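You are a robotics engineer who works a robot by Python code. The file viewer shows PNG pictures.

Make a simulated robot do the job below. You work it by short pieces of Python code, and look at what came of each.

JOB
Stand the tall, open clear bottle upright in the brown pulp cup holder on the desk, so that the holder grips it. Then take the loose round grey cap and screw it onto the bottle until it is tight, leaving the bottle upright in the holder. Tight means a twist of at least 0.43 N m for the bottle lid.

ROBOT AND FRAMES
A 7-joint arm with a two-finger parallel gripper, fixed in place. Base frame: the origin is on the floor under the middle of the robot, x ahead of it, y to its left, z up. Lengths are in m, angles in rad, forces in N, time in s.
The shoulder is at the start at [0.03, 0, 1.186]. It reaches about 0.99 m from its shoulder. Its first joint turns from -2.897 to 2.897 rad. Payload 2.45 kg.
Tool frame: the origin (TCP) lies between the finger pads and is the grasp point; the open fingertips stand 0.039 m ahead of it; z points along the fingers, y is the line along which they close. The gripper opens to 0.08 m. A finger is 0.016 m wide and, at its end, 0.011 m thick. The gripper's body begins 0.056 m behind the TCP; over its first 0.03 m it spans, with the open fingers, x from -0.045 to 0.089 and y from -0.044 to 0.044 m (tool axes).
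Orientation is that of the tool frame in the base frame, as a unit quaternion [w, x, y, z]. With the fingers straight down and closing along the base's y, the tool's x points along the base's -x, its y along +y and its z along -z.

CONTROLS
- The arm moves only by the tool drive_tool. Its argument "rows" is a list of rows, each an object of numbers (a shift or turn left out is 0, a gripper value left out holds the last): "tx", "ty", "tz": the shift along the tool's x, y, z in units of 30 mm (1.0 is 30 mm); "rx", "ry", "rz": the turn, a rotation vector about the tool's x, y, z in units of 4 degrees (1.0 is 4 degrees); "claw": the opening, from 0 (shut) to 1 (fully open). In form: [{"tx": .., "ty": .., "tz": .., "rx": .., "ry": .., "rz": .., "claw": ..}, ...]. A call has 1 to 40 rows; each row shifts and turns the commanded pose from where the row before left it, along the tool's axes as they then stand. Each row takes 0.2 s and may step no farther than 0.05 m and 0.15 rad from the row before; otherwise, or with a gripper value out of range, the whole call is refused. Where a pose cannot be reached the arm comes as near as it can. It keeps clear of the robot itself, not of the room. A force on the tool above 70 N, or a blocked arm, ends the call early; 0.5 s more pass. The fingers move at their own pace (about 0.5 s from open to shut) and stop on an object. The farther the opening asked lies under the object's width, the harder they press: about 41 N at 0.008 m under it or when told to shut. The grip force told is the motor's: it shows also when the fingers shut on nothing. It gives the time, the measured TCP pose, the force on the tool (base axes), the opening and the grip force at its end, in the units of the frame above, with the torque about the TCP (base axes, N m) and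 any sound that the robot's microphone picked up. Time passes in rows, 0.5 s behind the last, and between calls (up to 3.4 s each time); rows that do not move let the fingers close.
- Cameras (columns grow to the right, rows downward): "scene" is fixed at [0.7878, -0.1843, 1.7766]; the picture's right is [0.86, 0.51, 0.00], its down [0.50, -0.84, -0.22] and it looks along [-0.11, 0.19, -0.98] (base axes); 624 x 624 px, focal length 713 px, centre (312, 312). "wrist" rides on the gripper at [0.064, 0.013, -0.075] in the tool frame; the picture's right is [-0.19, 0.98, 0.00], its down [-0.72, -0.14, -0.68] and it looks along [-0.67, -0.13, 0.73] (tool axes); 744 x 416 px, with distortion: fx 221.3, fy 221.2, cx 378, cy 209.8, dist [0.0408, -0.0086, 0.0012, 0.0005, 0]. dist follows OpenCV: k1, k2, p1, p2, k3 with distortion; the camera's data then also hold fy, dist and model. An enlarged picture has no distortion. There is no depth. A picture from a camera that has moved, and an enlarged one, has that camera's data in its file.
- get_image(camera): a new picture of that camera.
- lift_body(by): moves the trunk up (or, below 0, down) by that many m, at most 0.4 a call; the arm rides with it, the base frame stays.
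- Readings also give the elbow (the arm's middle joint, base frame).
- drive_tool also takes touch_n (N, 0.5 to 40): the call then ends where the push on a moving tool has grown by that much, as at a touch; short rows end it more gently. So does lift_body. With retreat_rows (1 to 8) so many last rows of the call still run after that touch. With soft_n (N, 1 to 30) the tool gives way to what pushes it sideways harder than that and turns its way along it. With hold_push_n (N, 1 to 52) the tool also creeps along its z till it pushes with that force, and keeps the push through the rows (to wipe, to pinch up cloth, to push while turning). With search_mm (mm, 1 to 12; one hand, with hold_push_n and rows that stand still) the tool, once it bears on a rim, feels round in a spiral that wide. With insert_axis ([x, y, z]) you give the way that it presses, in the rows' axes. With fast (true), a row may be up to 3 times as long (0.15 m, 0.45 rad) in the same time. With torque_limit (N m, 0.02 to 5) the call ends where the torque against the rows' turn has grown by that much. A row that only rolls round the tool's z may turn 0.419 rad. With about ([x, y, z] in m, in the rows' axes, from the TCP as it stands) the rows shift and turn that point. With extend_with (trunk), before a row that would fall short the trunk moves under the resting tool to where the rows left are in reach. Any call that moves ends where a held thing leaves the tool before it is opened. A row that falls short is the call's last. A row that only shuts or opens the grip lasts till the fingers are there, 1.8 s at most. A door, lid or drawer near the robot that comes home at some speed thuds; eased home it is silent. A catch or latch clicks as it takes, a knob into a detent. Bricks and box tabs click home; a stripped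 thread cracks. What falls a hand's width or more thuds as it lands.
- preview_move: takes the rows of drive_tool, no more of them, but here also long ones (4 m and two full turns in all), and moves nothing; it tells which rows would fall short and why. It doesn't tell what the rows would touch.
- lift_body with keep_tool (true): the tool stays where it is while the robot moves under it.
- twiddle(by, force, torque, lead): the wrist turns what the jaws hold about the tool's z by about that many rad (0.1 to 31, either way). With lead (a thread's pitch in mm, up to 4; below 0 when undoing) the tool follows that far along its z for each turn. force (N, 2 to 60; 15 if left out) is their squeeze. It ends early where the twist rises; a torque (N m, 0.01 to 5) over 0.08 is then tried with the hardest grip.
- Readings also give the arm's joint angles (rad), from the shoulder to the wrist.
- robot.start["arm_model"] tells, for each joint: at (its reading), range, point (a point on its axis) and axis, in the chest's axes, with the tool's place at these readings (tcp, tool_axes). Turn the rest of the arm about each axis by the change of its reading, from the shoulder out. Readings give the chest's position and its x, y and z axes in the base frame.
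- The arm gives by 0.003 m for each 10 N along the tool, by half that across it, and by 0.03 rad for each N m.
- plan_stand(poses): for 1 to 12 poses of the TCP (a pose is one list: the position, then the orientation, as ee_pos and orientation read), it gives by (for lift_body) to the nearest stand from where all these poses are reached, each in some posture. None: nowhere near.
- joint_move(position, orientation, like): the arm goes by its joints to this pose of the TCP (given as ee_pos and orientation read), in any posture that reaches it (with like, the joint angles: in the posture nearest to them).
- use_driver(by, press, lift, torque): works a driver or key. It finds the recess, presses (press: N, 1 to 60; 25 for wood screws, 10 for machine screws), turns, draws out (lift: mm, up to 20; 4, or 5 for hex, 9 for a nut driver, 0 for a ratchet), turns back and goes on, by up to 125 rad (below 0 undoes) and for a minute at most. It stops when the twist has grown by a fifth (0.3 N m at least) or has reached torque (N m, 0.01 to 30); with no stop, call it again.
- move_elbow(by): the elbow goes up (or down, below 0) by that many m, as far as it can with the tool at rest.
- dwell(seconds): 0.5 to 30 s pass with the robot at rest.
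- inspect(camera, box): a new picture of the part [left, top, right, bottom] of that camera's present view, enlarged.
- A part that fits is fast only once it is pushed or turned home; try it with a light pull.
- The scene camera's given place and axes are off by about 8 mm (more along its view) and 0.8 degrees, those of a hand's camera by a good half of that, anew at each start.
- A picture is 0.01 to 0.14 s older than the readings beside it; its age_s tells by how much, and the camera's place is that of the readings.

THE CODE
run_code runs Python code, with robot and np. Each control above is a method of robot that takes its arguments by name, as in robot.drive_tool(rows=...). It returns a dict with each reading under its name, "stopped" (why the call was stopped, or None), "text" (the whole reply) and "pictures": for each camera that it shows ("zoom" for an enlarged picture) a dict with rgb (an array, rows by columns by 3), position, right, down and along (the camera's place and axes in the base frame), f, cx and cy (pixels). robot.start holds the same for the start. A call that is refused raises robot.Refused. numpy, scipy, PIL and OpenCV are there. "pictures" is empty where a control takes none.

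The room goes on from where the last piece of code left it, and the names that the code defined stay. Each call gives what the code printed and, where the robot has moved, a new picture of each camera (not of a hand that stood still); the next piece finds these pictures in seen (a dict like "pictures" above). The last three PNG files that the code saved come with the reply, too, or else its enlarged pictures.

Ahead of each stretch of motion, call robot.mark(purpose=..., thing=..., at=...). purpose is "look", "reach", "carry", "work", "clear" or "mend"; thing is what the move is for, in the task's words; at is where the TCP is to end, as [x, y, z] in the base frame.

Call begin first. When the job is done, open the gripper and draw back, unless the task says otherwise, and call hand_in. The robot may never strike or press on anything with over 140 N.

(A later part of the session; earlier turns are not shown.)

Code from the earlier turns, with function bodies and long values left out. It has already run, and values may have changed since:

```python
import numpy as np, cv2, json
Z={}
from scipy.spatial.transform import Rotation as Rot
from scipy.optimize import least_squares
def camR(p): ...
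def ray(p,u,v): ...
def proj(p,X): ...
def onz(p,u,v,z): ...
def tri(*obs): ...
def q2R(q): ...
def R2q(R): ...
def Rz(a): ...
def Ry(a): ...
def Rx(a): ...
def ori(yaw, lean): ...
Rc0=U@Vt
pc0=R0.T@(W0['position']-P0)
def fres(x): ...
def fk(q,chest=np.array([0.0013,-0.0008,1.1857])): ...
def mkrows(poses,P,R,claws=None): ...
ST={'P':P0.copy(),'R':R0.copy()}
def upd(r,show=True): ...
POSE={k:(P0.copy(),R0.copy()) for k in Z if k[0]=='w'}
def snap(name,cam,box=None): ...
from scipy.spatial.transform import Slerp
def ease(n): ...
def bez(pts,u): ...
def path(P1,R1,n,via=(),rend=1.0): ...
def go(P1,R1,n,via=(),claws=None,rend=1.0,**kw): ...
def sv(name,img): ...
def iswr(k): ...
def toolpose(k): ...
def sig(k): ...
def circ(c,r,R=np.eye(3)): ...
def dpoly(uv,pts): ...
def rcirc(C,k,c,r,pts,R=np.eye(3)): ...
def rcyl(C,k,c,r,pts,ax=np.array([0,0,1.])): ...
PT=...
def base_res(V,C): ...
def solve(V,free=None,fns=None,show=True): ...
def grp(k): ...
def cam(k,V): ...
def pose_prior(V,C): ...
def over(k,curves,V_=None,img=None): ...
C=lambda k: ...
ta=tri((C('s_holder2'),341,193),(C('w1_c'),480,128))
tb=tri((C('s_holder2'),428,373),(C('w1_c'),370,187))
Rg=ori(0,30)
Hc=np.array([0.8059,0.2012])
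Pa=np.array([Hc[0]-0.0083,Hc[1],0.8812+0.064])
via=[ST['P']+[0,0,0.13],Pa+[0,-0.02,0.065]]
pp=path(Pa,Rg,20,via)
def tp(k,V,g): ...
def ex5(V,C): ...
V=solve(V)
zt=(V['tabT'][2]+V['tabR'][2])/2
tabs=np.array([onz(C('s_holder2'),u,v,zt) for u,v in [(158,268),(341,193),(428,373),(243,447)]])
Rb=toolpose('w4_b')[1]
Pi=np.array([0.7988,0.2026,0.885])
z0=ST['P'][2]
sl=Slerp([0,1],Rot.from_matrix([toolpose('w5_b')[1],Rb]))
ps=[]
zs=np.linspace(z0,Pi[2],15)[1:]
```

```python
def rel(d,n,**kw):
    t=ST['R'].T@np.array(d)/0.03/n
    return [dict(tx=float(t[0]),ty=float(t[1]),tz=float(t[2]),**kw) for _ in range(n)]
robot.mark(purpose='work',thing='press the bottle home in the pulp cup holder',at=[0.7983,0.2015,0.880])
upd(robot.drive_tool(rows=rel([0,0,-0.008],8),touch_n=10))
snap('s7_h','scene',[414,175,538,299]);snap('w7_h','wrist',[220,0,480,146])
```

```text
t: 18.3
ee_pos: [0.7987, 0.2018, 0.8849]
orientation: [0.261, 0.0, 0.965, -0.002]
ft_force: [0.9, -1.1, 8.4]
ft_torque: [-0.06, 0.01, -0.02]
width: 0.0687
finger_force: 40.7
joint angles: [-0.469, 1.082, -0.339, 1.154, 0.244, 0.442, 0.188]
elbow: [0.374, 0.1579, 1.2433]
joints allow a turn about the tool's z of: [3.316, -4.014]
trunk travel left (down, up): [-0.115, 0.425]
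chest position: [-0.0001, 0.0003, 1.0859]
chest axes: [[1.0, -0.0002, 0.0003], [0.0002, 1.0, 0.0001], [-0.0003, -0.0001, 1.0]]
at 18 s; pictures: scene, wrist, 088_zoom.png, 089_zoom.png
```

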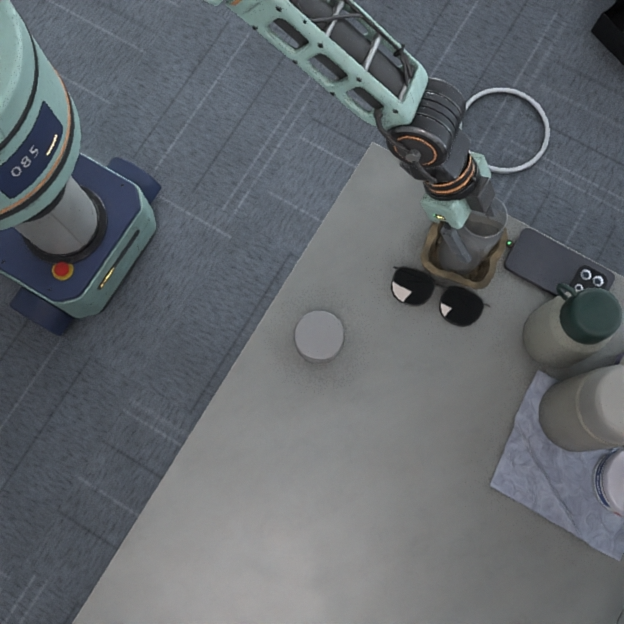

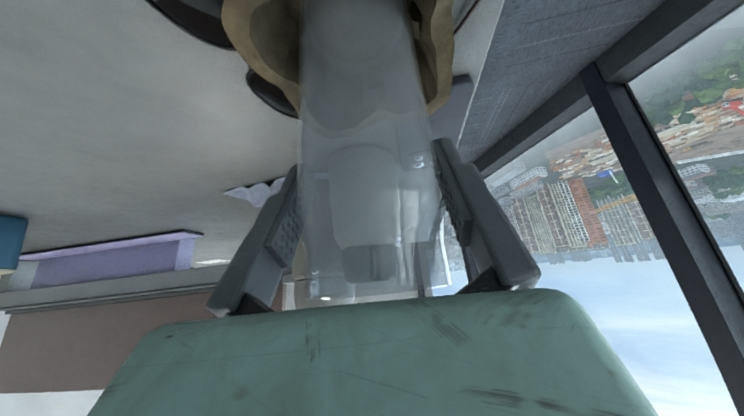

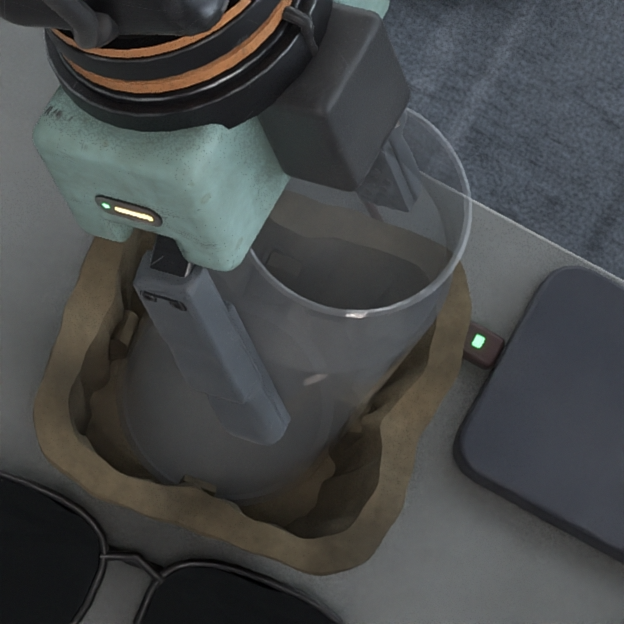

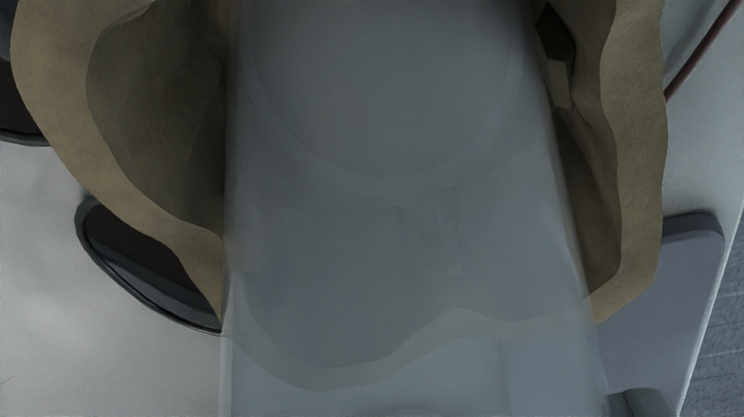

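```python
snap('w7_b','wrist',[230,110,560,295])
P7,R7=toolpose('w7_b')
robot.mark(purpose='clear',thing='tall open clear bottle',at=[0.72,0.19,0.895])
upd(robot.drive_tool(rows=rel([0,0,0.002],1,claw=1.0)+[{'claw':1.0}]))
Gc=np.array([0.6911,-0.0203,0.7695]);Pc=Gc-0.026*Rg[:,2];Ppre=Pc-0.055*Rg[:,2]
via=[ST['P']+[-0.10,0,0.02],[Ppre[0]+0.01,0.19,0.90],Ppre+[-0.015,0,0.035]]
pp=path(Ppre,Rg,16,via);print(np.array([p for p,_ in pp]))
if ST['r']['width']>0.078:
    robot.mark(purpose='reach',thing='loose round grey cap',at=Pc.tolist())
    go(Ppre,Rg,16,via)
    snap('W8','wrist');snap('s8_h','scene',[414,175,538,299]);snap('s8_c','scene',[245,265,365,385]);snap('w8_c','wrist',[250,35,510,181])
```

```text
t: 19.3
ee_pos: [0.7979, 0.2014, 0.8794]
orientation: [0.256, 0.005, 0.967, -0.003]
ft_force: [-0.5, 0.2, -0.2]
ft_torque: [0.02, 0.0, -0.06]
width: 0.0801
finger_force: 0.1
joint angles: [-0.471, 1.087, -0.34, 1.148, 0.246, 0.45, 0.195]
elbow: [0.3732, 0.1609, 1.2418]
joints allow a turn about the tool's z of: [3.316, -4.014]
trunk travel left (down, up): [-0.115, 0.425]
chest position: [0.0, -0.0004, 1.0848]
chest axes: [[1.0, -0.0002, -0.0004], [0.0002, 1.0, -0.0001], [0.0004, 0.0001, 1.0]]
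[[ 0.7941  0.2014  0.8802]
 [ 0.7832  0.2013  0.8823]
 [ 0.7667  0.2005  0.8853]
 [ 0.7468  0.1979  0.8885]
 [ 0.7256  0.1912  0.8912]
 [ 0.7051  0.1782  0.8924]
 [ 0.6868  0.1571  0.8916]
 [ 0.6716  0.1278  0.8885]
 [ 0.6602  0.093   0.883 ]
 [ 0.6524  0.0572  0.8756]
 [ 0.6481  0.0255  0.8672]
 [ 0.6466  0.0019  0.8587]
 [ 0.6472 -0.0123  0.851 ]
 [ 0.6487 -0.0186  0.8449]
 [ 0.65   -0.0202  0.841 ]
 [ 0.6506 -0.0203  0.8396]]
t: 23.2
ee_pos: [0.6513, -0.021, 0.8403]
orientation: [0.257, 0.0, 0.966, -0.001]
ft_force: [0.0, -0.3, -0.5]
ft_torque: [0.05, 0.0, 0.01]
width: 0.0801
finger_force: 0.0
joint angles: [0.068, 0.813, 0.035, 1.876, 0.051, -0.066, -0.101]
elbow: [0.3509, -0.0228, 1.3369]
joints allow a turn about the tool's z of: [5.236, -5.236]
trunk travel left (down, up): [-0.115, 0.425]
chest position: [0.0001, -0.0005, 1.0848]
chest axes: [[1.0, 0.0, -0.0003], [0.0, 1.0, 0.0], [0.0003, 0.0, 1.0]]
err [ 0.0007 -0.0007  0.0007] [-0.1107  0.2036 -0.0297]
at 23 s; pictures: scene, wrist, 095_zoom.png, 096_zoom.png, 097_zoom.png
```

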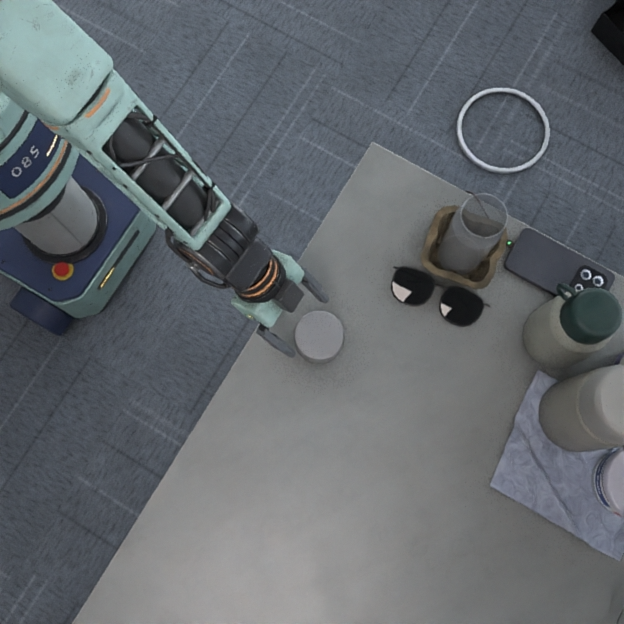

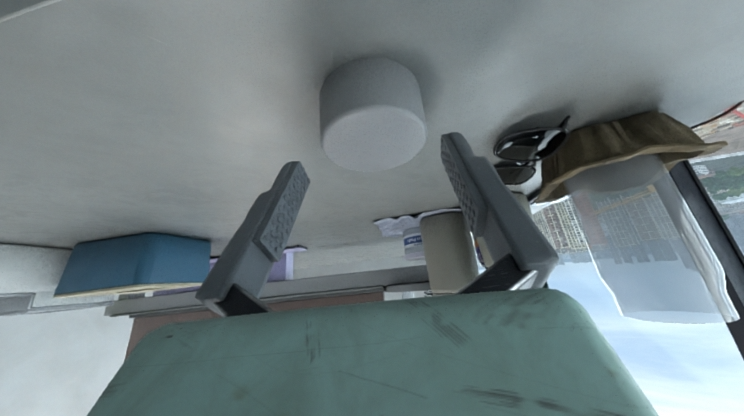

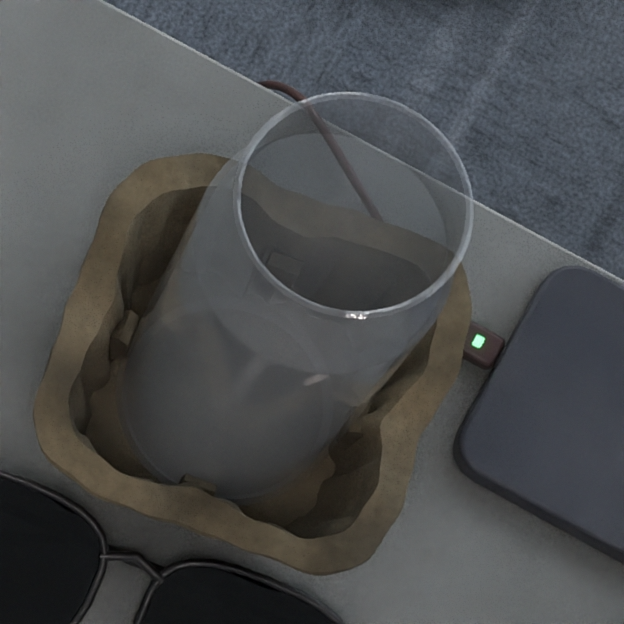

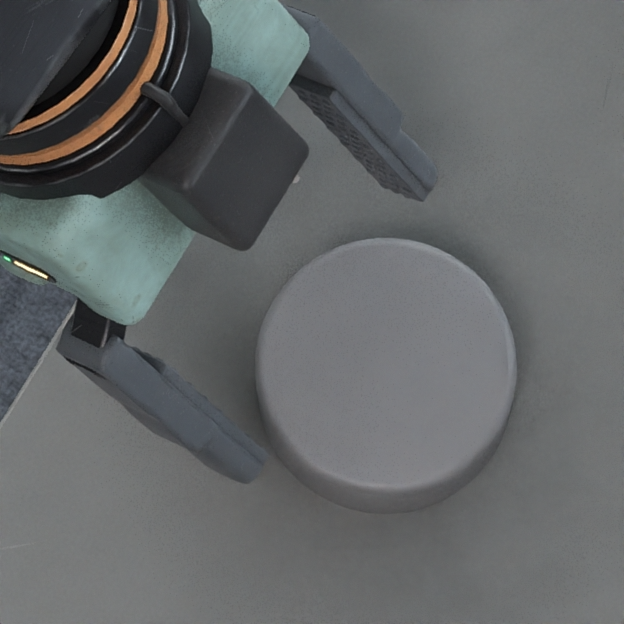

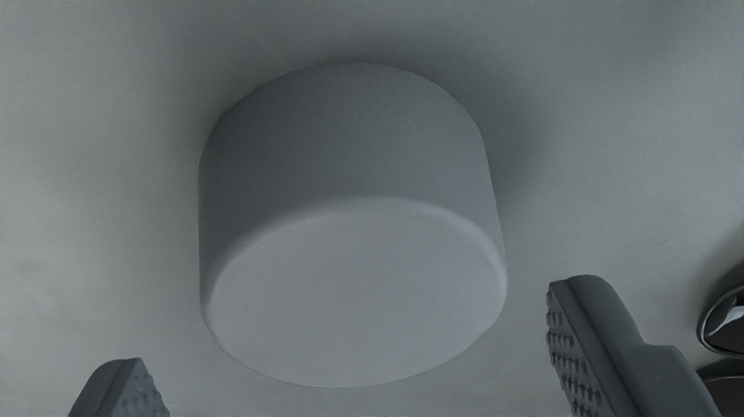

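```python
snap('w8_b','wrist',[540,215,744,330])
V['d8']=np.zeros(6);V['d7']=np.zeros(6);V['m']=np.array([0.807,0.2015,0.92])
def ex8(V,C):
    o={};zd=V['zd'][0];cb=np.r_[V['c'],zd];ct=cb+[0,0,V['cH'][0]];rc=V['rc'][0]
    o['c8b']=rcirc(C,'w8_c',cb,rc,[(202,155),(222,114),(260,85),(310,67),(355,62),(400,68),(440,86),(470,113),(483,140)])
    o['c8c']=rcyl(C,'w8_c',cb,rc,[(198,190),(200,280),(489,165),(504,250)])
    o['c8t']=rcirc(C,'w8_c',ct-[0,0,0.0003],rc-0.001,[(225,352),(270,377),(340,387),(410,376),(465,350),(495,322)])
    P8,R8=tp('w8_c',V,'d8')
    o['tips8']=(proj(C('s8_c'),P8+np.array([[-.007,.04,.039],[-.007,-.04,.039]])@R8.T)-np.array([[423,200],[267,455]])).ravel()/4
    o['m8']=rcirc(C,'s8_h',V['m'],V['rn'][0],[(233,200),(474,210),(350,92),(356,319),(270,122),(440,128),(440,285),(270,283)])
    top=np.r_[V['b'],zd+V['bH'][0]];P3,R3=tp('w3_b',V,'d3');P7,R7=tp('w7_b',V,'d7');Rr=R7@R3.T;t7=P7+Rr@(top+[0,0.0004,0]-P3);ST['t7']=t7
    o['rim7']=rcirc(C,'s7_h',t7,V['rn'][0],[(472,212),(440,131),(356,319),(270,284),(438,286)],Rr)
    o['mz']=np.array([(V['m'][2]-t7[2])/0.0005])
    return o
EXTRA=[pose_prior,ex5,ex8]
print(ex8(V,C))
V=solve(V)
print(ST['t7'],tp('w8_c',V,'d8')[0])
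zd=V['zd'][0]
sv('a',np.vstack([over('w8_c',[circ(np.r_[V['c'],zd],V['rc'][0]),circ(np.r_[V['c'],zd+V['cH'][0]],V['rc'][0])]),over('w8_b',[circ(V['m'],V['rn'][0]),circ(V['m']-[0,0,0.035],V['rb'][0])])]))
```

```text
{'c8b': array([-2.1263, -2.4933, -5.1626, -7.1618, -7.3208, -6.811 , -6.0077, -3.9418, -2.7916]), 'c8c': array([-0.4879, -0.516 , -1.7433, -2.9287]), 'c8t': array([3.5865, 3.968 , 3.8748, 3.5045, 2.9653, 2.4471]), 'tips8': array([-0.5433,  1.0209,  0.9112, -0.4926]), 'm8': array([-0.4639,  1.8357, -2.962 ,  4.2633, -3.939 ,  0.1206,  2.5079,  2.5009]), 'rim7': array([-0.1107, -0.4049,  2.6583,  2.243 ,  0.4078]), 'mz': array([2.7242])}
fing [-1.3 -0.5  0.8  3.7 -0.8  0.4  0.6  0.2  0.1 -0.7 -0.1 -0.2  0.4  0.  -0.6 -0.6  0.   1.3 -0.4 -0.9  0.3 -0.  -0.9  1.3 -0.1]
sprior [-0.4 -2.6  1.7  0.4  0.5  0.1]
corner [-0.  -0.   0.1  0.1 -0.1 -0. ]
lA [ 0.2 -0.5  0.3 -0.4  0.3 -0.5 -0.2 -0.2 -0.6  0.4 -0.2  0.2]
lB [-0.1 -0.   0.5 -0.1 -0.  -0.5 -0.1  0.3  0.2  0.1]
lC [ 0.1  0.1  0.   0.   0.4 -0.2 -0.  -0.1 -0.4 -0.1  0.1  0.1]
hL [-0.  -0.4 -0.2 -0.1 -0.3  0.2]
tabT [ 0.   0.1  0.1 -0.1]
tabR [-0.  -0.2 -0.2  0.1]
tips [-0.4  0.   0.9 -1.9]
rim2 [ 0.3  0.3  0.1  1.   1.  -0.1 -0.   0.4  1.6  0.2]
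rims [-1.3 -0.2 -0.1 -2.2]
rim0 [-0.5 -0.2 -0.3 -0.4]
bot2 [ 0.9  0.8 -0.1 -0.3 -0.8  0.6]
bot0 [ 0.2  0.1  0.  -0.6]
bot1 [ 0.   0.1 -0.5 -0.1]
cyl [-3.4  0.2 -0.3  1.5 -1.5  0.5 -1.6 -0.8]
sh [2.2 1.  1.4 1.5]
capb [-0.1  0.5 -0.5  0.8 -0.3  0.5  0.2  0.3  0.1  0.2  0.4  0.4]
capt [ 0.1  0.2 -0.7  0.6 -0.3 -0.   0.4 -0.2 -0.2 -0.7  0.4]
pp [ 0.1  0.   0.   0.2 -0.2  0.4  0.3  0.6  0.3  0.5 -0.2  1.3  0.8  1.2 -0.4  0.4  0.7 -0.4 -0.2 -0.1  0.  -0.4 -0.1 -0.1 -0.5  0.   0.7 -0.2 -0.4
 -0.5 -0.9  0.4 -0.6  0.1  0.4  0.1  0.2 -0.7 -0.2  0.1  0.  -0.2]
tips3 [-0.4  0.6  0.9 -0.9]
cyl3 [-0.7 -0.  -0.5 -0.1 -0.2]
rim5 [ 0.4 -1.1  0.2  0.5 -0.8 -0.8]
bot5 [-0.1 -0.2  0.1 -0.4 -0.5]
c8b [-0.5  1.4  0.4 -0.6 -0.5 -0.1 -0.1  0.4 -0.1]
c8c [-0.4 -0.4  0.2 -0.8]
c8t [ 0.2 -0.  -0.1 -0.2 -0.1  0.5]
tips8 [-0.9  0.7  0.6 -0.9]
m8 [ 0.4  0.2  0.1  0.6 -0.8  1.3 -1.1  0.5]
rim7 [ 0.1  0.6  1.   0.5 -0.5]
mz [0.]
wp [ 0.0001  0.0038 -0.0012] +- [0.0005 0.0003 0.0008]
wr [-0.0057  0.0016 -0.0001] +- [0.0016 0.0021 0.0018]
sp [-0.0019 -0.0128  0.0167] +- [0.0022 0.0026 0.002 ]
sr [0.0039 0.0049 0.0009] +- [0.0029 0.0023 0.0015]
fg [-0.0208  0.0071  0.0406  0.0389] +- [0.0009 0.0002 0.0003 0.0009]
b [ 0.8118 -0.2127] +- [0.0006 0.0005]
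zd [0.7498] +- [0.001]
bH [0.1674] +- [0.0007]
rn [0.0309] +- [0.0001]
rb [0.0342] +- [0.0002]
rb0 [0.0325] +- [0.0004]
c [ 0.6912 -0.0205] +- [0.0006 0.0005]
rc [0.0364] +- [0.0002]
cH [0.0356] +- [0.0005]
corner [0.6021 0.2983 0.7499] +- [0.0009 0.0012 0.0015]
lA [0.9869 0.2666 0.7629] +- [0.0011 0.001  0.0014]
lB [1.0068 0.2663 0.7631] +- [0.0012 0.0011 0.0014]
lC [0.9868 0.2424 0.763 ] +- [0.0011 0.001  0.0013]
hL [0.7325 0.1298 0.7635] +- [0.0008 0.0008 0.0014]
d0 [ 0.0001  0.      0.      0.0004 -0.0004  0.0007] +- [0.0006 0.0006 0.0006 0.0014 0.0015 0.0015]
d1 [ 0.0002  0.0004  0.0002  0.0009 -0.0005  0.0026] +- [0.0007 0.0007 0.0007 0.0015 0.0014 0.0016]
d2 [ 0.0005  0.0009 -0.0003  0.0009  0.0014 -0.0008] +- [0.0006 0.0005 0.0006 0.0015 0.0017 0.0015]
tabT [0.8022 0.238  0.783 ] +- [0.0009 0.0011 0.0015]
tabR [0.8424 0.2075 0.783 ] +- [0.0009 0.001  0.0016]
d3 [-0.0002 -0.0001  0.     -0.0008 -0.0002 -0.0001] +- [0.0005 0.0005 0.0007 0.0019 0.0018 0.0019]
d5 [-0.0003  0.      0.0005 -0.0004 -0.0007 -0.0011] +- [0.0005 0.0006 0.0007 0.0018 0.0017 0.002 ]
d8 [-0.0006  0.0003 -0.0004  0.0001  0.0008  0.0001] +- [0.0006 0.0005 0.0006 0.0019 0.002  0.0019]
d7 [ 0.0001 -0.0005 -0.0001  0.0002  0.0001 -0.0004] +- [0.0005 0.0006 0.0007 0.002  0.002  0.002 ]
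m [0.8082 0.2011 0.9193] +- [0.0007 0.0007 0.0013]
[0.8077 0.201  0.9193] [ 0.653  -0.0216  0.8393]
at 23 s; pictures: a.png
```

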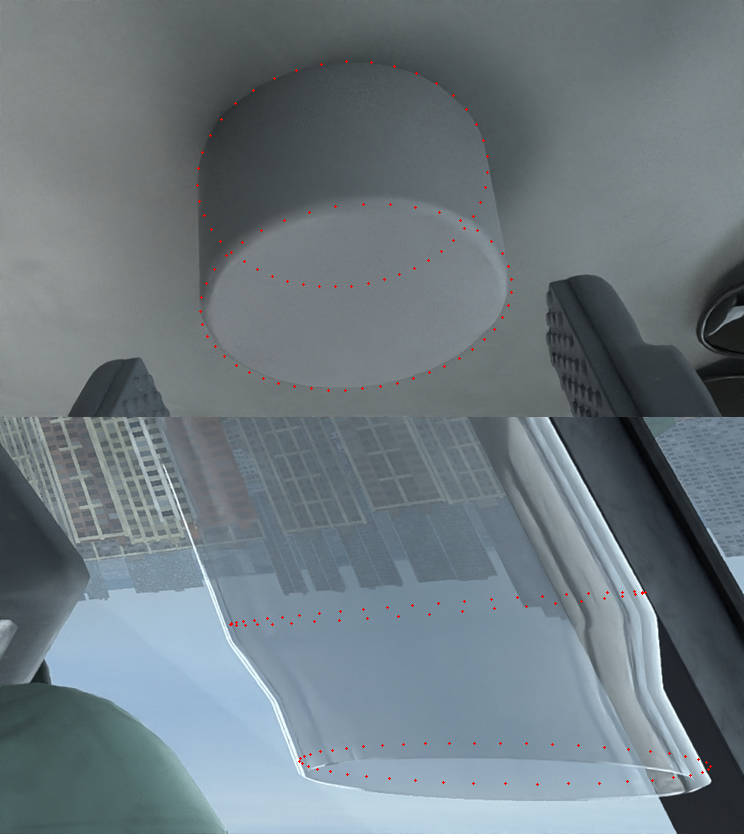

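```python
for k in Z:
    if iswr(k) and k in POSE: print(k,toolpose(k)[0],POSE[k][0],np.round(np.degrees(Rot.from_matrix(toolpose(k)[1]@Rg.T).as_rotvec()),2),Z[k].get('age_s'))
def ex8b(V,C):
    return {'m8w':rcirc(C,'w8_b',V['m'],V['rn'][0],[(301,357),(400,376),(540,383),(660,377),(711,362),(620,346),(480,340),(350,345)])}
EXTRA=[pose_prior,ex5,ex8,ex8b]
V=solve(V,show=False);print(ex8b(V,C),ex8(V,C))
```

```text
w_bottle [ 0.3775 -0.2924  1.1554] [ 0.3775 -0.2924  1.1554] [ 0.11 30.    0.03] 0.043
w_cap [ 0.3775 -0.2924  1.1554] [ 0.3775 -0.2924  1.1554] [ 0.11 30.    0.03] 0.043
w_holder [ 0.3775 -0.2924  1.1554] [ 0.3775 -0.2924  1.1554] [ 0.11 30.    0.03] 0.043
w_fR [ 0.3775 -0.2924  1.1554] [ 0.3775 -0.2924  1.1554] [ 0.11 30.    0.03] 0.043
w_fL [ 0.3775 -0.2924  1.1554] [ 0.3775 -0.2924  1.1554] [ 0.11 30.    0.03] 0.043
W0 [ 0.3775 -0.2924  1.1554] [ 0.3775 -0.2924  1.1554] [ 0.11 30.    0.03] 0.043
W1 [ 0.3778 -0.2933  1.0553] [ 0.3771 -0.2913  1.056 ] [ 0.08 29.93 -0.04] 0.03
w1_a [ 0.3778 -0.2933  1.0553] [ 0.3771 -0.2913  1.056 ] [ 0.08 29.93 -0.04] 0.03
w1_b [ 0.3778 -0.2933  1.0553] [ 0.3771 -0.2913  1.056 ] [ 0.08 29.93 -0.04] 0.03
w1_c [ 0.3778 -0.2933  1.0553] [ 0.3771 -0.2913  1.056 ] [ 0.08 29.93 -0.04] 0.03
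w1_corner [ 0.3778 -0.2933  1.0553] [ 0.3771 -0.2913  1.056 ] [ 0.08 29.93 -0.04] 0.03
w1_box [ 0.3778 -0.2933  1.0553] [ 0.3771 -0.2913  1.056 ] [ 0.08 29.93 -0.04] 0.03
w1_cap [ 0.3778 -0.2933  1.0553] [ 0.3771 -0.2913  1.056 ] [ 0.08 29.93 -0.04] 0.03
W2 [ 0.7086 -0.2129  0.9389] [ 0.7099 -0.2115  0.9383] [ 0.03  0.01 -0.07] 0.022
w2_top [ 0.7086 -0.2129  0.9389] [ 0.7099 -0.2115  0.9383] [ 0.03  0.01 -0.07] 0.022
w2_bot [ 0.7086 -0.2129  0.9389] [ 0.7099 -0.2115  0.9383] [ 0.03  0.01 -0.07] 0.022
w2_ph [ 0.7086 -0.2129  0.9389] [ 0.7099 -0.2115  0.9383] [ 0.03  0.01 -0.07] 0.022
w2_gl [ 0.7086 -0.2129  0.9389] [ 0.7099 -0.2115  0.9383] [ 0.03  0.01 -0.07] 0.022
W3 [ 0.803  -0.2128  0.8805] [ 0.803  -0.2126  0.8815] [-0.03 -0.05 -0.07] 0.03
w3_b [ 0.803  -0.2128  0.8805] [ 0.803  -0.2126  0.8815] [-0.03 -0.05 -0.07] 0.03
w4_b [ 0.803  -0.2125  0.88  ] [ 0.8029 -0.2123  0.881 ] [-0.02  0.01 -0.07] 0.052
W5 [0.7948 0.1998 0.9466] [0.7947 0.2015 0.9468] [ 0.25 -0.38  0.51] 0.036
w5_h [0.7948 0.1998 0.9466] [0.7947 0.2015 0.9468] [ 0.25 -0.38  0.51] 0.036
w5_b [0.7948 0.1998 0.9466] [0.7947 0.2015 0.9468] [ 0.25 -0.38  0.51] 0.036
w5_ph [0.7948 0.1998 0.9466] [0.7947 0.2015 0.9468] [ 0.25 -0.38  0.51] 0.036
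w7_h [0.7989 0.201  0.8826] [0.7987 0.2018 0.8849] [-0.1  -0.25 -0.11] 0.022
w7_b [0.7989 0.201  0.8826] [0.7987 0.2018 0.8849] [-0.1  -0.25 -0.11] 0.022
W8 [ 0.6536 -0.0219  0.8397] [ 0.6513 -0.021   0.8403] [-0.05  0.05  0.02] 0.041
w8_c [ 0.6536 -0.0219  0.8397] [ 0.6513 -0.021   0.8403] [-0.05  0.05  0.02] 0.041
w8_b [ 0.6536 -0.0219  0.8397] [ 0.6513 -0.021   0.8403] [-0.05  0.05  0.02] 0.041
wp [-0.0001  0.0038 -0.0012] +- [0.0005 0.0003 0.0008]
wr [-0.0052  0.0032 -0.0007] +- [0.0016 0.002  0.0017]
sp [-0.0016 -0.0121  0.0172] +- [0.0021 0.0025 0.002 ]
sr [0.0031 0.0052 0.0009] +- [0.0027 0.0023 0.0015]
fg [-0.0207  0.0071  0.0406  0.039 ] +- [0.0009 0.0002 0.0003 0.0009]
b [ 0.8118 -0.2127] +- [0.0006 0.0005]
zd [0.7492] +- [0.001]
bH [0.1678] +- [0.0006]
rn [0.0309] +- [0.0001]
rb [0.0342] +- [0.0002]
rb0 [0.0326] +- [0.0004]
c [ 0.691  -0.0205] +- [0.0006 0.0005]
rc [0.0364] +- [0.0002]
cH [0.0354] +- [0.0005]
corner [0.6019 0.2986 0.7491] +- [0.0009 0.0012 0.0015]
lA [0.987  0.2669 0.7619] +- [0.0011 0.001  0.0013]
lB [1.007  0.2666 0.7621] +- [0.0012 0.0011 0.0014]
lC [0.9869 0.2427 0.762 ] +- [0.0011 0.001  0.0013]
hL [0.7324 0.13   0.7627] +- [0.0008 0.0008 0.0014]
d0 [ 0.0001 -0.      0.0001  0.0004 -0.0012  0.0005] +- [0.0006 0.0006 0.0006 0.0014 0.0015 0.0014]
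d1 [ 0.0002  0.0003  0.0002  0.0011 -0.0011  0.0023] +- [0.0007 0.0007 0.0007 0.0015 0.0015 0.0015]
d2 [ 0.0005  0.0009 -0.0002  0.0011  0.0016 -0.0012] +- [0.0006 0.0005 0.0006 0.0015 0.0018 0.0015]
tabT [0.8022 0.2383 0.7821] +- [0.0009 0.0011 0.0015]
tabR [0.8425 0.2078 0.7821] +- [0.0009 0.001  0.0015]
d3 [-0.0002 -0.     -0.0005 -0.0008  0.     -0.0001] +- [0.0005 0.0005 0.0007 0.0019 0.0018 0.0019]
d5 [-0.0003  0.      0.0003 -0.     -0.0004 -0.0006] +- [0.0005 0.0006 0.0006 0.0018 0.0016 0.0019]
d8 [-0.0005  0.0005 -0.0007 -0.0011  0.0029  0.0005] +- [0.0005 0.0005 0.0007 0.0019 0.0025 0.0017]
d7 [ 0.0001 -0.0008  0.0005  0.0001 -0.0004 -0.0005] +- [0.0005 0.0006 0.0007 0.002  0.002  0.002 ]
m [0.8082 0.2005 0.9207] +- [0.0007 0.0007 0.0011]
{'m8w': array([ 0.0305,  0.3266, -0.3192,  1.0705,  0.034 ,  0.2465,  0.5454,  1.0034])} {'c8b': array([-0.4674,  1.4432,  0.3563, -0.6337, -0.4267, -0.0595, -0.0432,  0.4135, -0.2084]), 'c8c': array([-0.3443, -0.5796,  0.0533, -0.8581]), 'c8t': array([ 0.227 , -0.011 , -0.1429, -0.2964, -0.2383,  0.471 ]), 'tips8': array([-0.801 ,  0.7628,  0.7542, -0.8937]), 'm8': array([ 0.3872,  0.2102,  0.123 ,  0.526 , -0.8141,  1.2635, -1.1742,  0.4743]), 'rim7': array([ 0.0841,  0.4948,  1.0348,  0.5329, -0.4413]), 'mz': array([0.8121])}
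at 23 s; pictures: none, as the robot has not moved
```

```python
ST['P']=np.array([0.6528,-0.0214,0.8394]);ST['R']=Rg.copy()
Gc=np.array([0.6911,-0.0205,0.7698]);Pc=Gc-0.026*Rg[:,2]
robot.mark(purpose='reach',thing='loose round grey cap',at=Pc.tolist())
r=go(Pc,Rg,8,touch_n=5)
snap('w9_c','wrist',[215,70,560,263]);print(toolpose('w9_c')[0],Pc);snap('s9_c','scene',[255,275,375,395])
```

```text
t: 26.0
ee_pos: [0.676, -0.0179, 0.7927]
orientation: [0.257, -0.001, 0.966, -0.001]
ft_force: [-0.5, 0.6, 0.0]
ft_torque: [0.02, 0.02, -0.02]
width: 0.0801
finger_force: 0.0
joint angles: [0.058, 0.942, 0.031, 1.763, 0.052, -0.082, -0.099]
elbow: [0.3816, -0.018, 1.2885]
joints allow a turn about the tool's z of: [5.236, -5.236]
trunk travel left (down, up): [-0.115, 0.425]
chest position: [0.0002, -0.0005, 1.0848]
chest axes: [[1.0, 0.0001, -0.0005], [-0.0001, 1.0, -0.0001], [0.0005, 0.0001, 1.0]]
err [-0.0021  0.0026  0.0004] [-0.1404  0.2036  0.0811]
[ 0.6775 -0.0194  0.7913] [ 0.6781 -0.0205  0.7923]
at 26 s; pictures: scene, wrist, 101_zoom.png, 102_zoom.png
```

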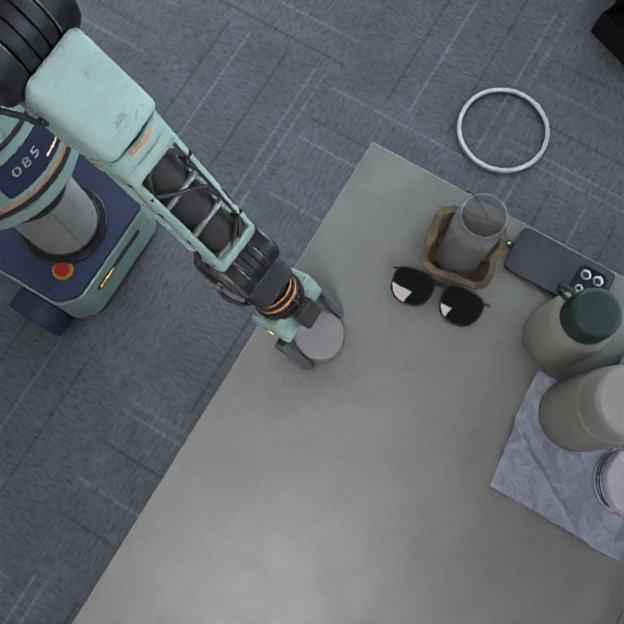

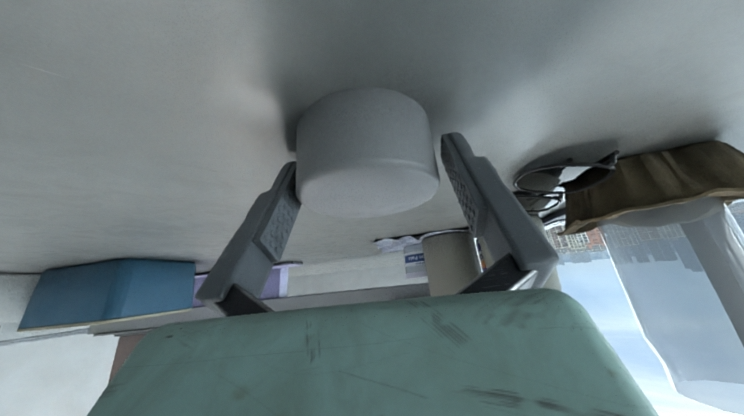

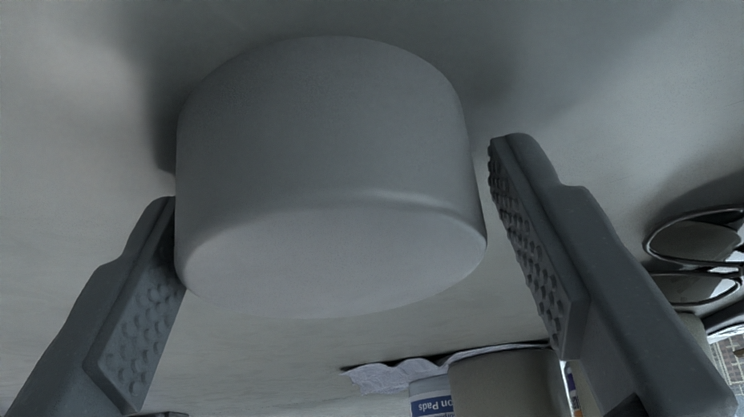

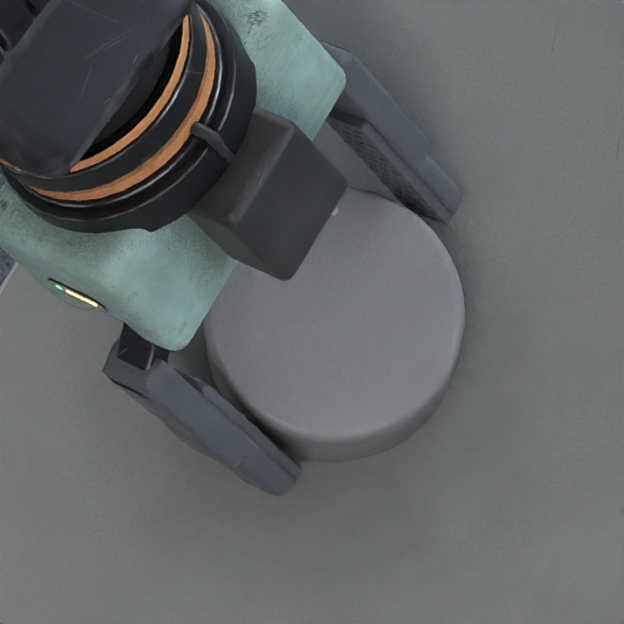

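```python
def tcam(k,Rt=None):
    # wrist camera in a frame with origin at the TCP and the axes of the level 30-degree-lean pose
    Rt=Rg if Rt is None else Rt
    q=dict(Z[k]);R=Rt@Rot.from_rotvec(V['wr']).as_matrix()@Rc0
    q['position']=Rt@(pc0+V['wp']);q['right'],q['down'],q['along']=R.T;return q
def fitcap(k,bot,cyl,top,x0=(0.013,0,-0.042,0,0),tilt_sd=0.05):
    rc=V['rc'][0];cH=V['cH'][0]
    def res(x):
        R=Rot.from_rotvec([x[3],x[4],0]).as_matrix();cb=x[:3]
        o=[x[3:]/tilt_sd]
        if len(bot):o.append(rcirc(tcam,k,cb,rc,bot,R))
        if len(cyl):o.append(rcyl(tcam,k,cb,rc,cyl,R[:,2]))
        if len(top):o.append(rcirc(tcam,k,cb+R[:,2]*(cH-0.0003),rc-0.001,top,R))
        return np.concatenate(o)
    f=least_squares(res,np.array(x0,float),x_scale=0.001);print('cap bottom',f.x[:3],'tilt deg',np.degrees(f.x[3:]),'res',np.round(f.fun,1));return f.x
c9=fitcap('w9_c',[(178,118),(200,84),(245,53),(290,39),(330,35),(380,41),(425,61),(455,92)],[(176,160),(175,240),(468,140),(483,215)],[(215,303),(260,316),(310,319),(380,311),(440,292),(470,272)])
if abs(c9[1])<0.003 and abs(c9[0]-0.013)<0.003:
    upd(robot.drive_tool(rows=[{'claw':0.77}]))
    snap('w10_c','wrist',[215,70,560,263]);print(toolpose('w10_c')[0]);snap('s10_c','scene',[255,275,375,395])
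```

```text
cap bottom [ 0.0144 -0.0016 -0.0432] tilt deg [-0.0495 -0.9689] res [-0.  -0.3  0.9 -0.6 -0.4 -0.1  0.2  0.3 -0.1 -0.   0.4 -0.1  0.1 -0.1 -1.   0.2  0.4  0.2  0.2 -0.2]
t: 26.7
ee_pos: [0.6771, -0.0197, 0.7929]
orientation: [0.261, 0.0, 0.965, 0.0]
ft_force: [-0.1, -0.5, -0.4]
mean force: [0.08, -0.37, 0.02]
ft_torque: [-0.03, 0.0, 0.0]
width: 0.0728
finger_force: 40.8
joint angles: [0.068, 0.941, 0.04, 1.768, 0.049, -0.094, -0.101]
elbow: [0.3804, -0.0244, 1.2917]
joints allow a turn about the tool's z of: [5.236, -5.236]
trunk travel left (down, up): [-0.115, 0.425]
chest position: [0.0001, -0.0005, 1.0848]
chest axes: [[1.0, 0.0001, -0.0004], [-0.0001, 1.0, 0.0], [0.0004, 0.0, 1.0]]
[ 0.6773 -0.0203  0.7919]
at 27 s; pictures: scene, wrist, 105_zoom.png, 106_zoom.png
```

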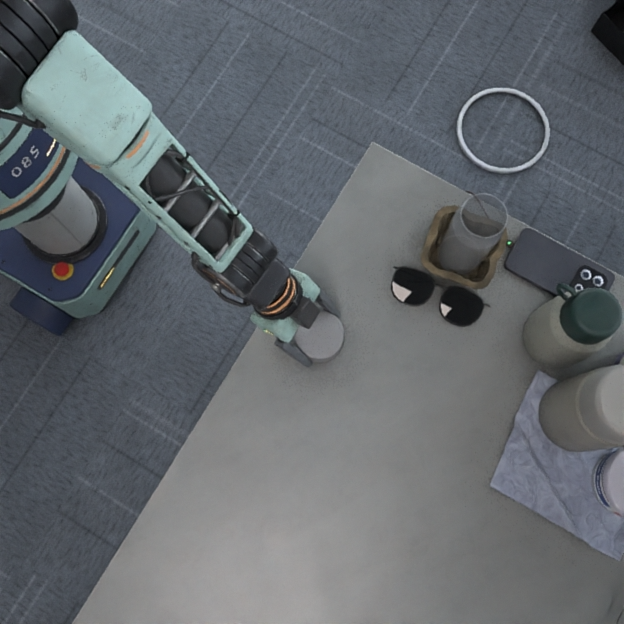

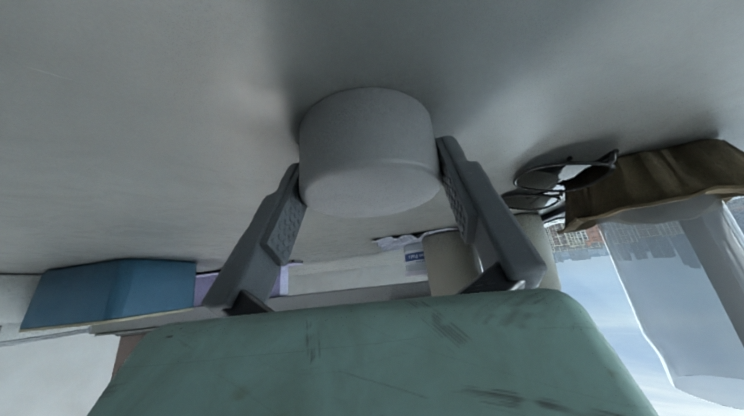

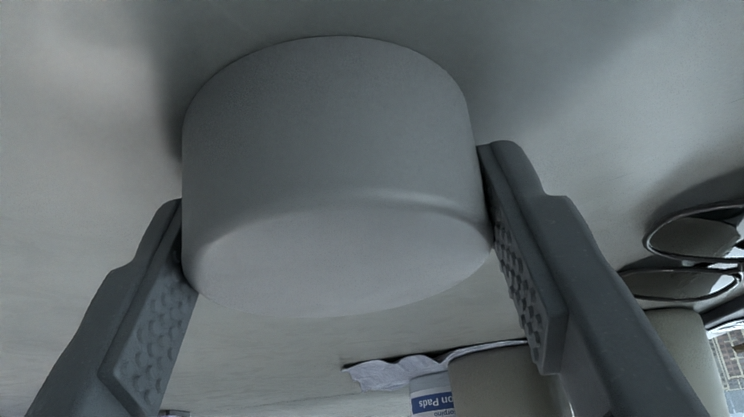

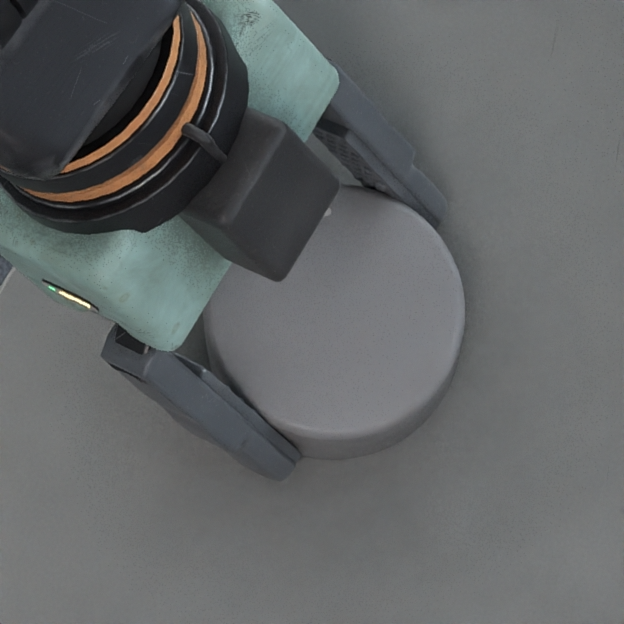

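```python
c10=fitcap('w10_c',[(184,116),(206,82),(250,53),(295,39),(338,35),(386,41),(431,60),(461,90)],[(182,160),(181,240),(475,140),(490,215)],[(222,303),(266,316),(316,319),(386,311),(446,292),(478,270)],tilt_sd=0.005)
print('flask loop',tri((C('s_phone'),270,372),(C('W2'),708,189),(C('w_fR'),588,353)))
capT=Rg.T@np.array([0.0142,0,-0.0429])   # cap bottom centre in the tool frame
M=np.array([0.8081,0.2007,0.9207])
LEAN=30.1
def cap_pose(c,yaw,lean=None):
    R=ori(yaw,LEAN if lean is None else lean);return np.array(c)-R@capT,R
ST['P']=np.array([0.6772,-0.0199,0.7923]);ST['R']=ori(0,30.05)
Y0=72
Ph,Rh=cap_pose(M+[0,0,0.012],Y0)
n=24;pts=[ST['P'],ST['P']+[0,0,0.2],Ph+[-0.02,-0.04,0.055],Ph]
pp=[]
for i,u in enumerate(ease(n)):
    w=np.clip(((i+1)/n-0.25)/0.70,0,1);w=0.5-0.5*np.cos(np.pi*w)
    pp.append((bez(pts,u),ori(Y0*w,LEAN)))
for p,R in pp:
    c=p+R@capT;print(c,round(np.linalg.norm(c[:2]-M[:2]),3))
rows_carry=mkrows(pp,ST['P'],ST['R'])
print(max(np.linalg.norm([r['rx'],r['ry'],r['rz']]) for r in rows_carry)*np.radians(4))
test=pp+[cap_pose(M+[0,0,-0.02],y) for y in np.linspace(Y0,-48,13)]
print(robot.preview_move(rows=mkrows(test,ST['P'],ST['R']))['text'])
```

```text
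cap bottom [ 0.0139 -0.0001 -0.0427] tilt deg [ 0.0812 -0.1608] res [ 0.3 -0.6  0.5  0.1  0.   0.1  0.2 -0.  -0.3 -0.2 -0.2 -0.3  0.1 -0.1 -1.6  0.4  0.9  0.8  0.6 -0.5]
flask loop (array([0.947 , 0.1683, 0.902 ]), [0.0008, 0.002, 0.0025])
[ 0.6915 -0.0199  0.752 ] 0.25
[ 0.6916 -0.0198  0.7595] 0.249
[ 0.6919 -0.0192  0.7716] 0.249
[ 0.6929 -0.0177  0.7875] 0.247
[ 0.6947 -0.0149  0.8063] 0.244
[ 0.6977 -0.0101  0.8271] 0.238
[ 0.7023 -0.0028  0.8487] 0.229
[0.7084 0.0074 0.8702] 0.217
[0.7162 0.0206 0.8904] 0.202
[0.7253 0.0363 0.9086] 0.184
[0.7355 0.0542 0.9242] 0.163
[0.7463 0.0736 0.9367] 0.141
[0.7572 0.0935 0.9459] 0.119
[0.7676 0.1131 0.9519] 0.097
[0.7771 0.1316 0.955 ] 0.076
[0.7853 0.1483 0.9554] 0.057
[0.7921 0.1626 0.9538] 0.041
[0.7974 0.1745 0.9506] 0.028
[0.8013 0.1837 0.9467] 0.018
[0.8041 0.1906 0.9425] 0.011
[0.8059 0.1954 0.9386] 0.006
[0.8071 0.1985 0.9354] 0.002
[0.8078 0.2002 0.9334] 0.001
[0.8081 0.2007 0.9327] 0.0
0.11730365772047387
every row is in reach
at 27 s; pictures: scene, wrist
```

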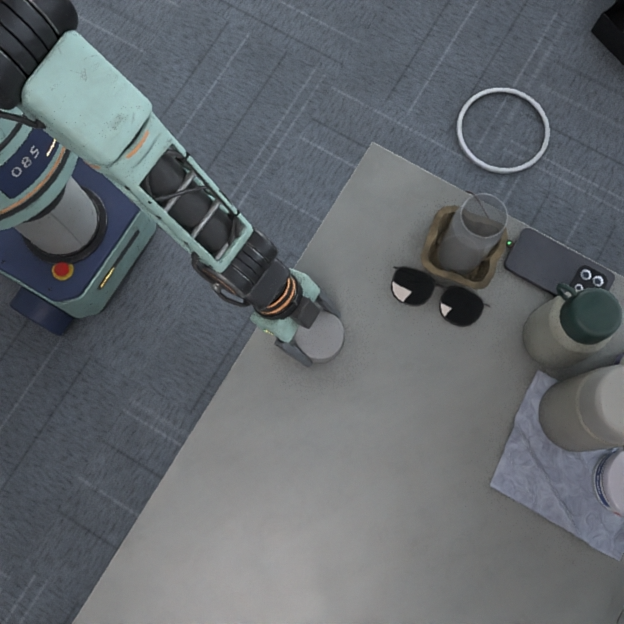

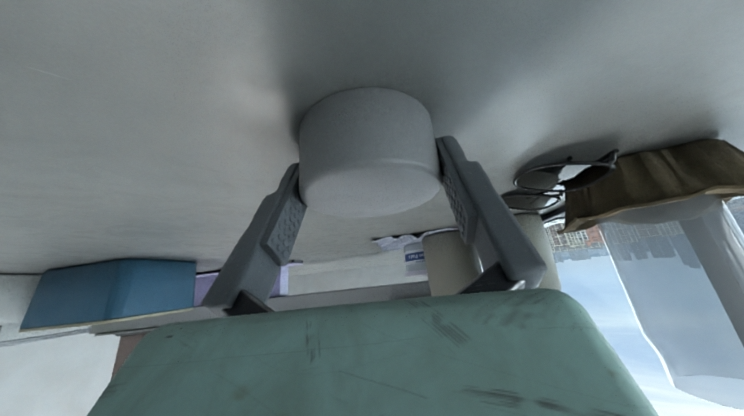

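```python
robot.mark(purpose='carry',thing='grey cap onto the bottle',at=(Ph-[0,0,0.03]).tolist())
upd(robot.drive_tool(rows=rows_carry))
CMD={'P':Ph.copy(),'R':Rh.copy()}
def report(k=None):
    out=[(ST['P'],ST['R'])]+([toolpose(k)] if k else [])+[(CMD['P'],CMD['R'])]
    for nm,(P,R) in zip(['read','pic','cmd'] if k else ['read','cmd'],out):
        ax=R@(ori(0,LEAN).T@[0,0,1.]);yaw=np.degrees(np.arctan2(-R[0,1],R[1,1]))
        print(nm,'cap bottom',P+R@capT,'axis tilt deg (x,y)',np.round(np.degrees(ax[:2]),2),'yaw',round(yaw,2))
snap('w11_c','wrist',[200,0,560,202]);snap('s11_h','scene',[414,140,558,284]);report('w11_c')
```

```text
t: 28.9
ee_pos: [0.6913, 0.0038, 0.9134]
orientation: [0.261, -0.021, 0.965, 0.006]
ft_force: [-0.5, 0.0, -0.5]
ft_torque: [0.03, 0.03, -0.02]
width: 0.062
finger_force: 0.1
joint angles: [0.021, 0.728, 0.03, 1.754, 0.051, 0.133, -0.098]
elbow: [0.3273, -0.0038, 1.3614]
joints allow a turn about the tool's z of: [4.189, -4.014]
trunk travel left (down, up): [-0.114, 0.426]
chest position: [-0.0005, 0.0011, 1.0847]
chest axes: [[1.0, -0.0016, 0.0001], [0.0016, 1.0, 0.0], [-0.0001, 0.0, 1.0]]
stopped in row 9: the held thing left the tool; the commanded pose is now the measured one
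read cap bottom [0.7057 0.0045 0.8706] axis tilt deg (x,y) [-0.17 -0.04] yaw 2.5
pic cap bottom [0.707  0.0048 0.8709] axis tilt deg (x,y) [-0.32 -0.24] yaw 2.47
cmd cap bottom [0.8081 0.2007 0.9327] axis tilt deg (x,y) [-0.  0.] yaw 72.0
at 29 s; pictures: scene, wrist, 111_zoom.png, 112_zoom.png
```

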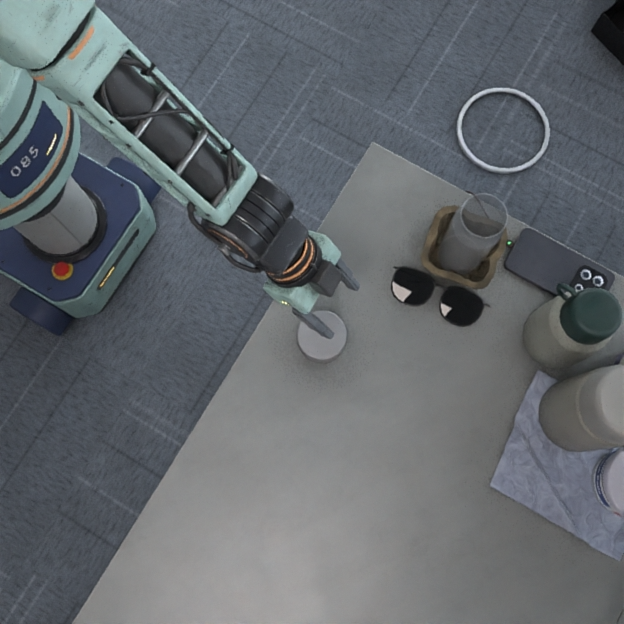

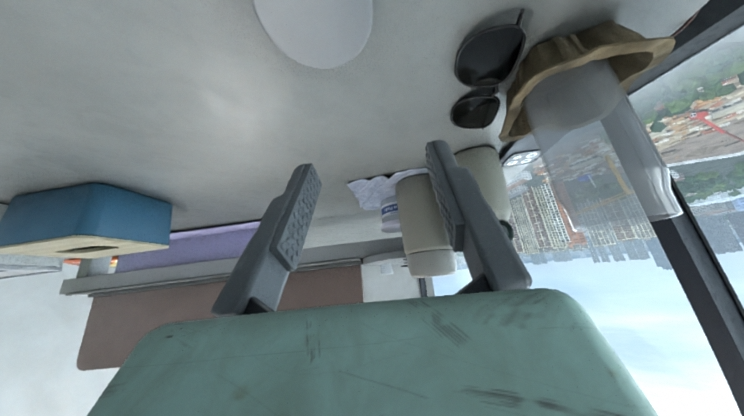

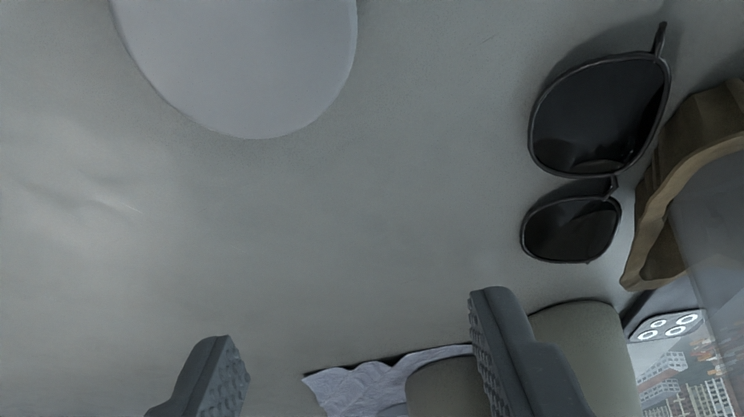

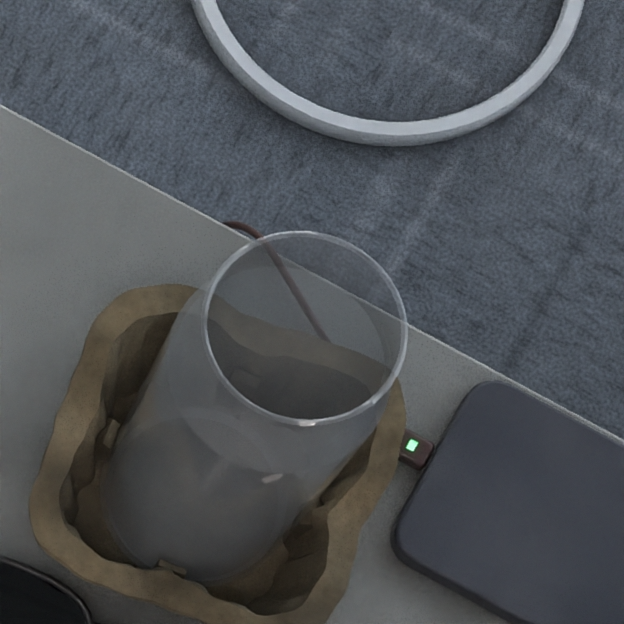

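```python
snap('s11_c','scene',[268,285,372,389]);snap('w11_b','wrist',[500,95,744,232])
sv('a',np.hstack([Z['s_cap']['rgb'],Z['s11_c']['rgb']]));sv('b',over('w11_b',[circ(V['m'],V['rn'][0])]))
def enh(im,box,sc=3):
    a=im[box[1]:box[3],box[0]:box[2]].astype(float);lo,hi=np.percentile(a,[0.5,99.8]);a=np.clip((a-lo)/(hi-lo),0,1)**0.8*255
    return cv2.resize(a,None,fx=sc,fy=sc,interpolation=cv2.INTER_CUBIC).clip(0,255)
sv('c',np.vstack([enh(Z['w9_c']['rgb'],[120,20,560,340],2),enh(Z['w10_c']['rgb'],[120,20,560,340],2)]))
print({k:v for k,v in ST['r'].items() if k not in('text','pictures')})
```

```text
{'stopped': 'stopped in row 9: the held thing left the tool; the commanded pose is now the measured one', 't': 28.9, 'ee_pos': [0.6913, 0.0038, 0.9134], 'orientation': [0.261, -0.021, 0.965, 0.006], 'ft_force': [-0.5, 0.0, -0.5], 'ft_torque': [0.03, 0.03, -0.02], 'width': 0.062, 'finger_force': 0.1, 'joint angles': [0.021, 0.728, 0.03, 1.754, 0.051, 0.133, -0.098], 'elbow': [0.3273, -0.0038, 1.3614], "joints allow a turn about the tool's z of": [4.189, -4.014], 'trunk travel left (down, up)': [-0.114, 0.426], 'chest position': [-0.0005, 0.0011, 1.0847], 'chest axes': [[1.0, -0.0016, 0.0001], [0.0016, 1.0, 0.0], [-0.0001, 0.0, 1.0]], 'stopped in row 9': 'the held thing left the tool; the commanded pose is now the measured one'}
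at 29 s; pictures: a.png, b.png, c.png
```

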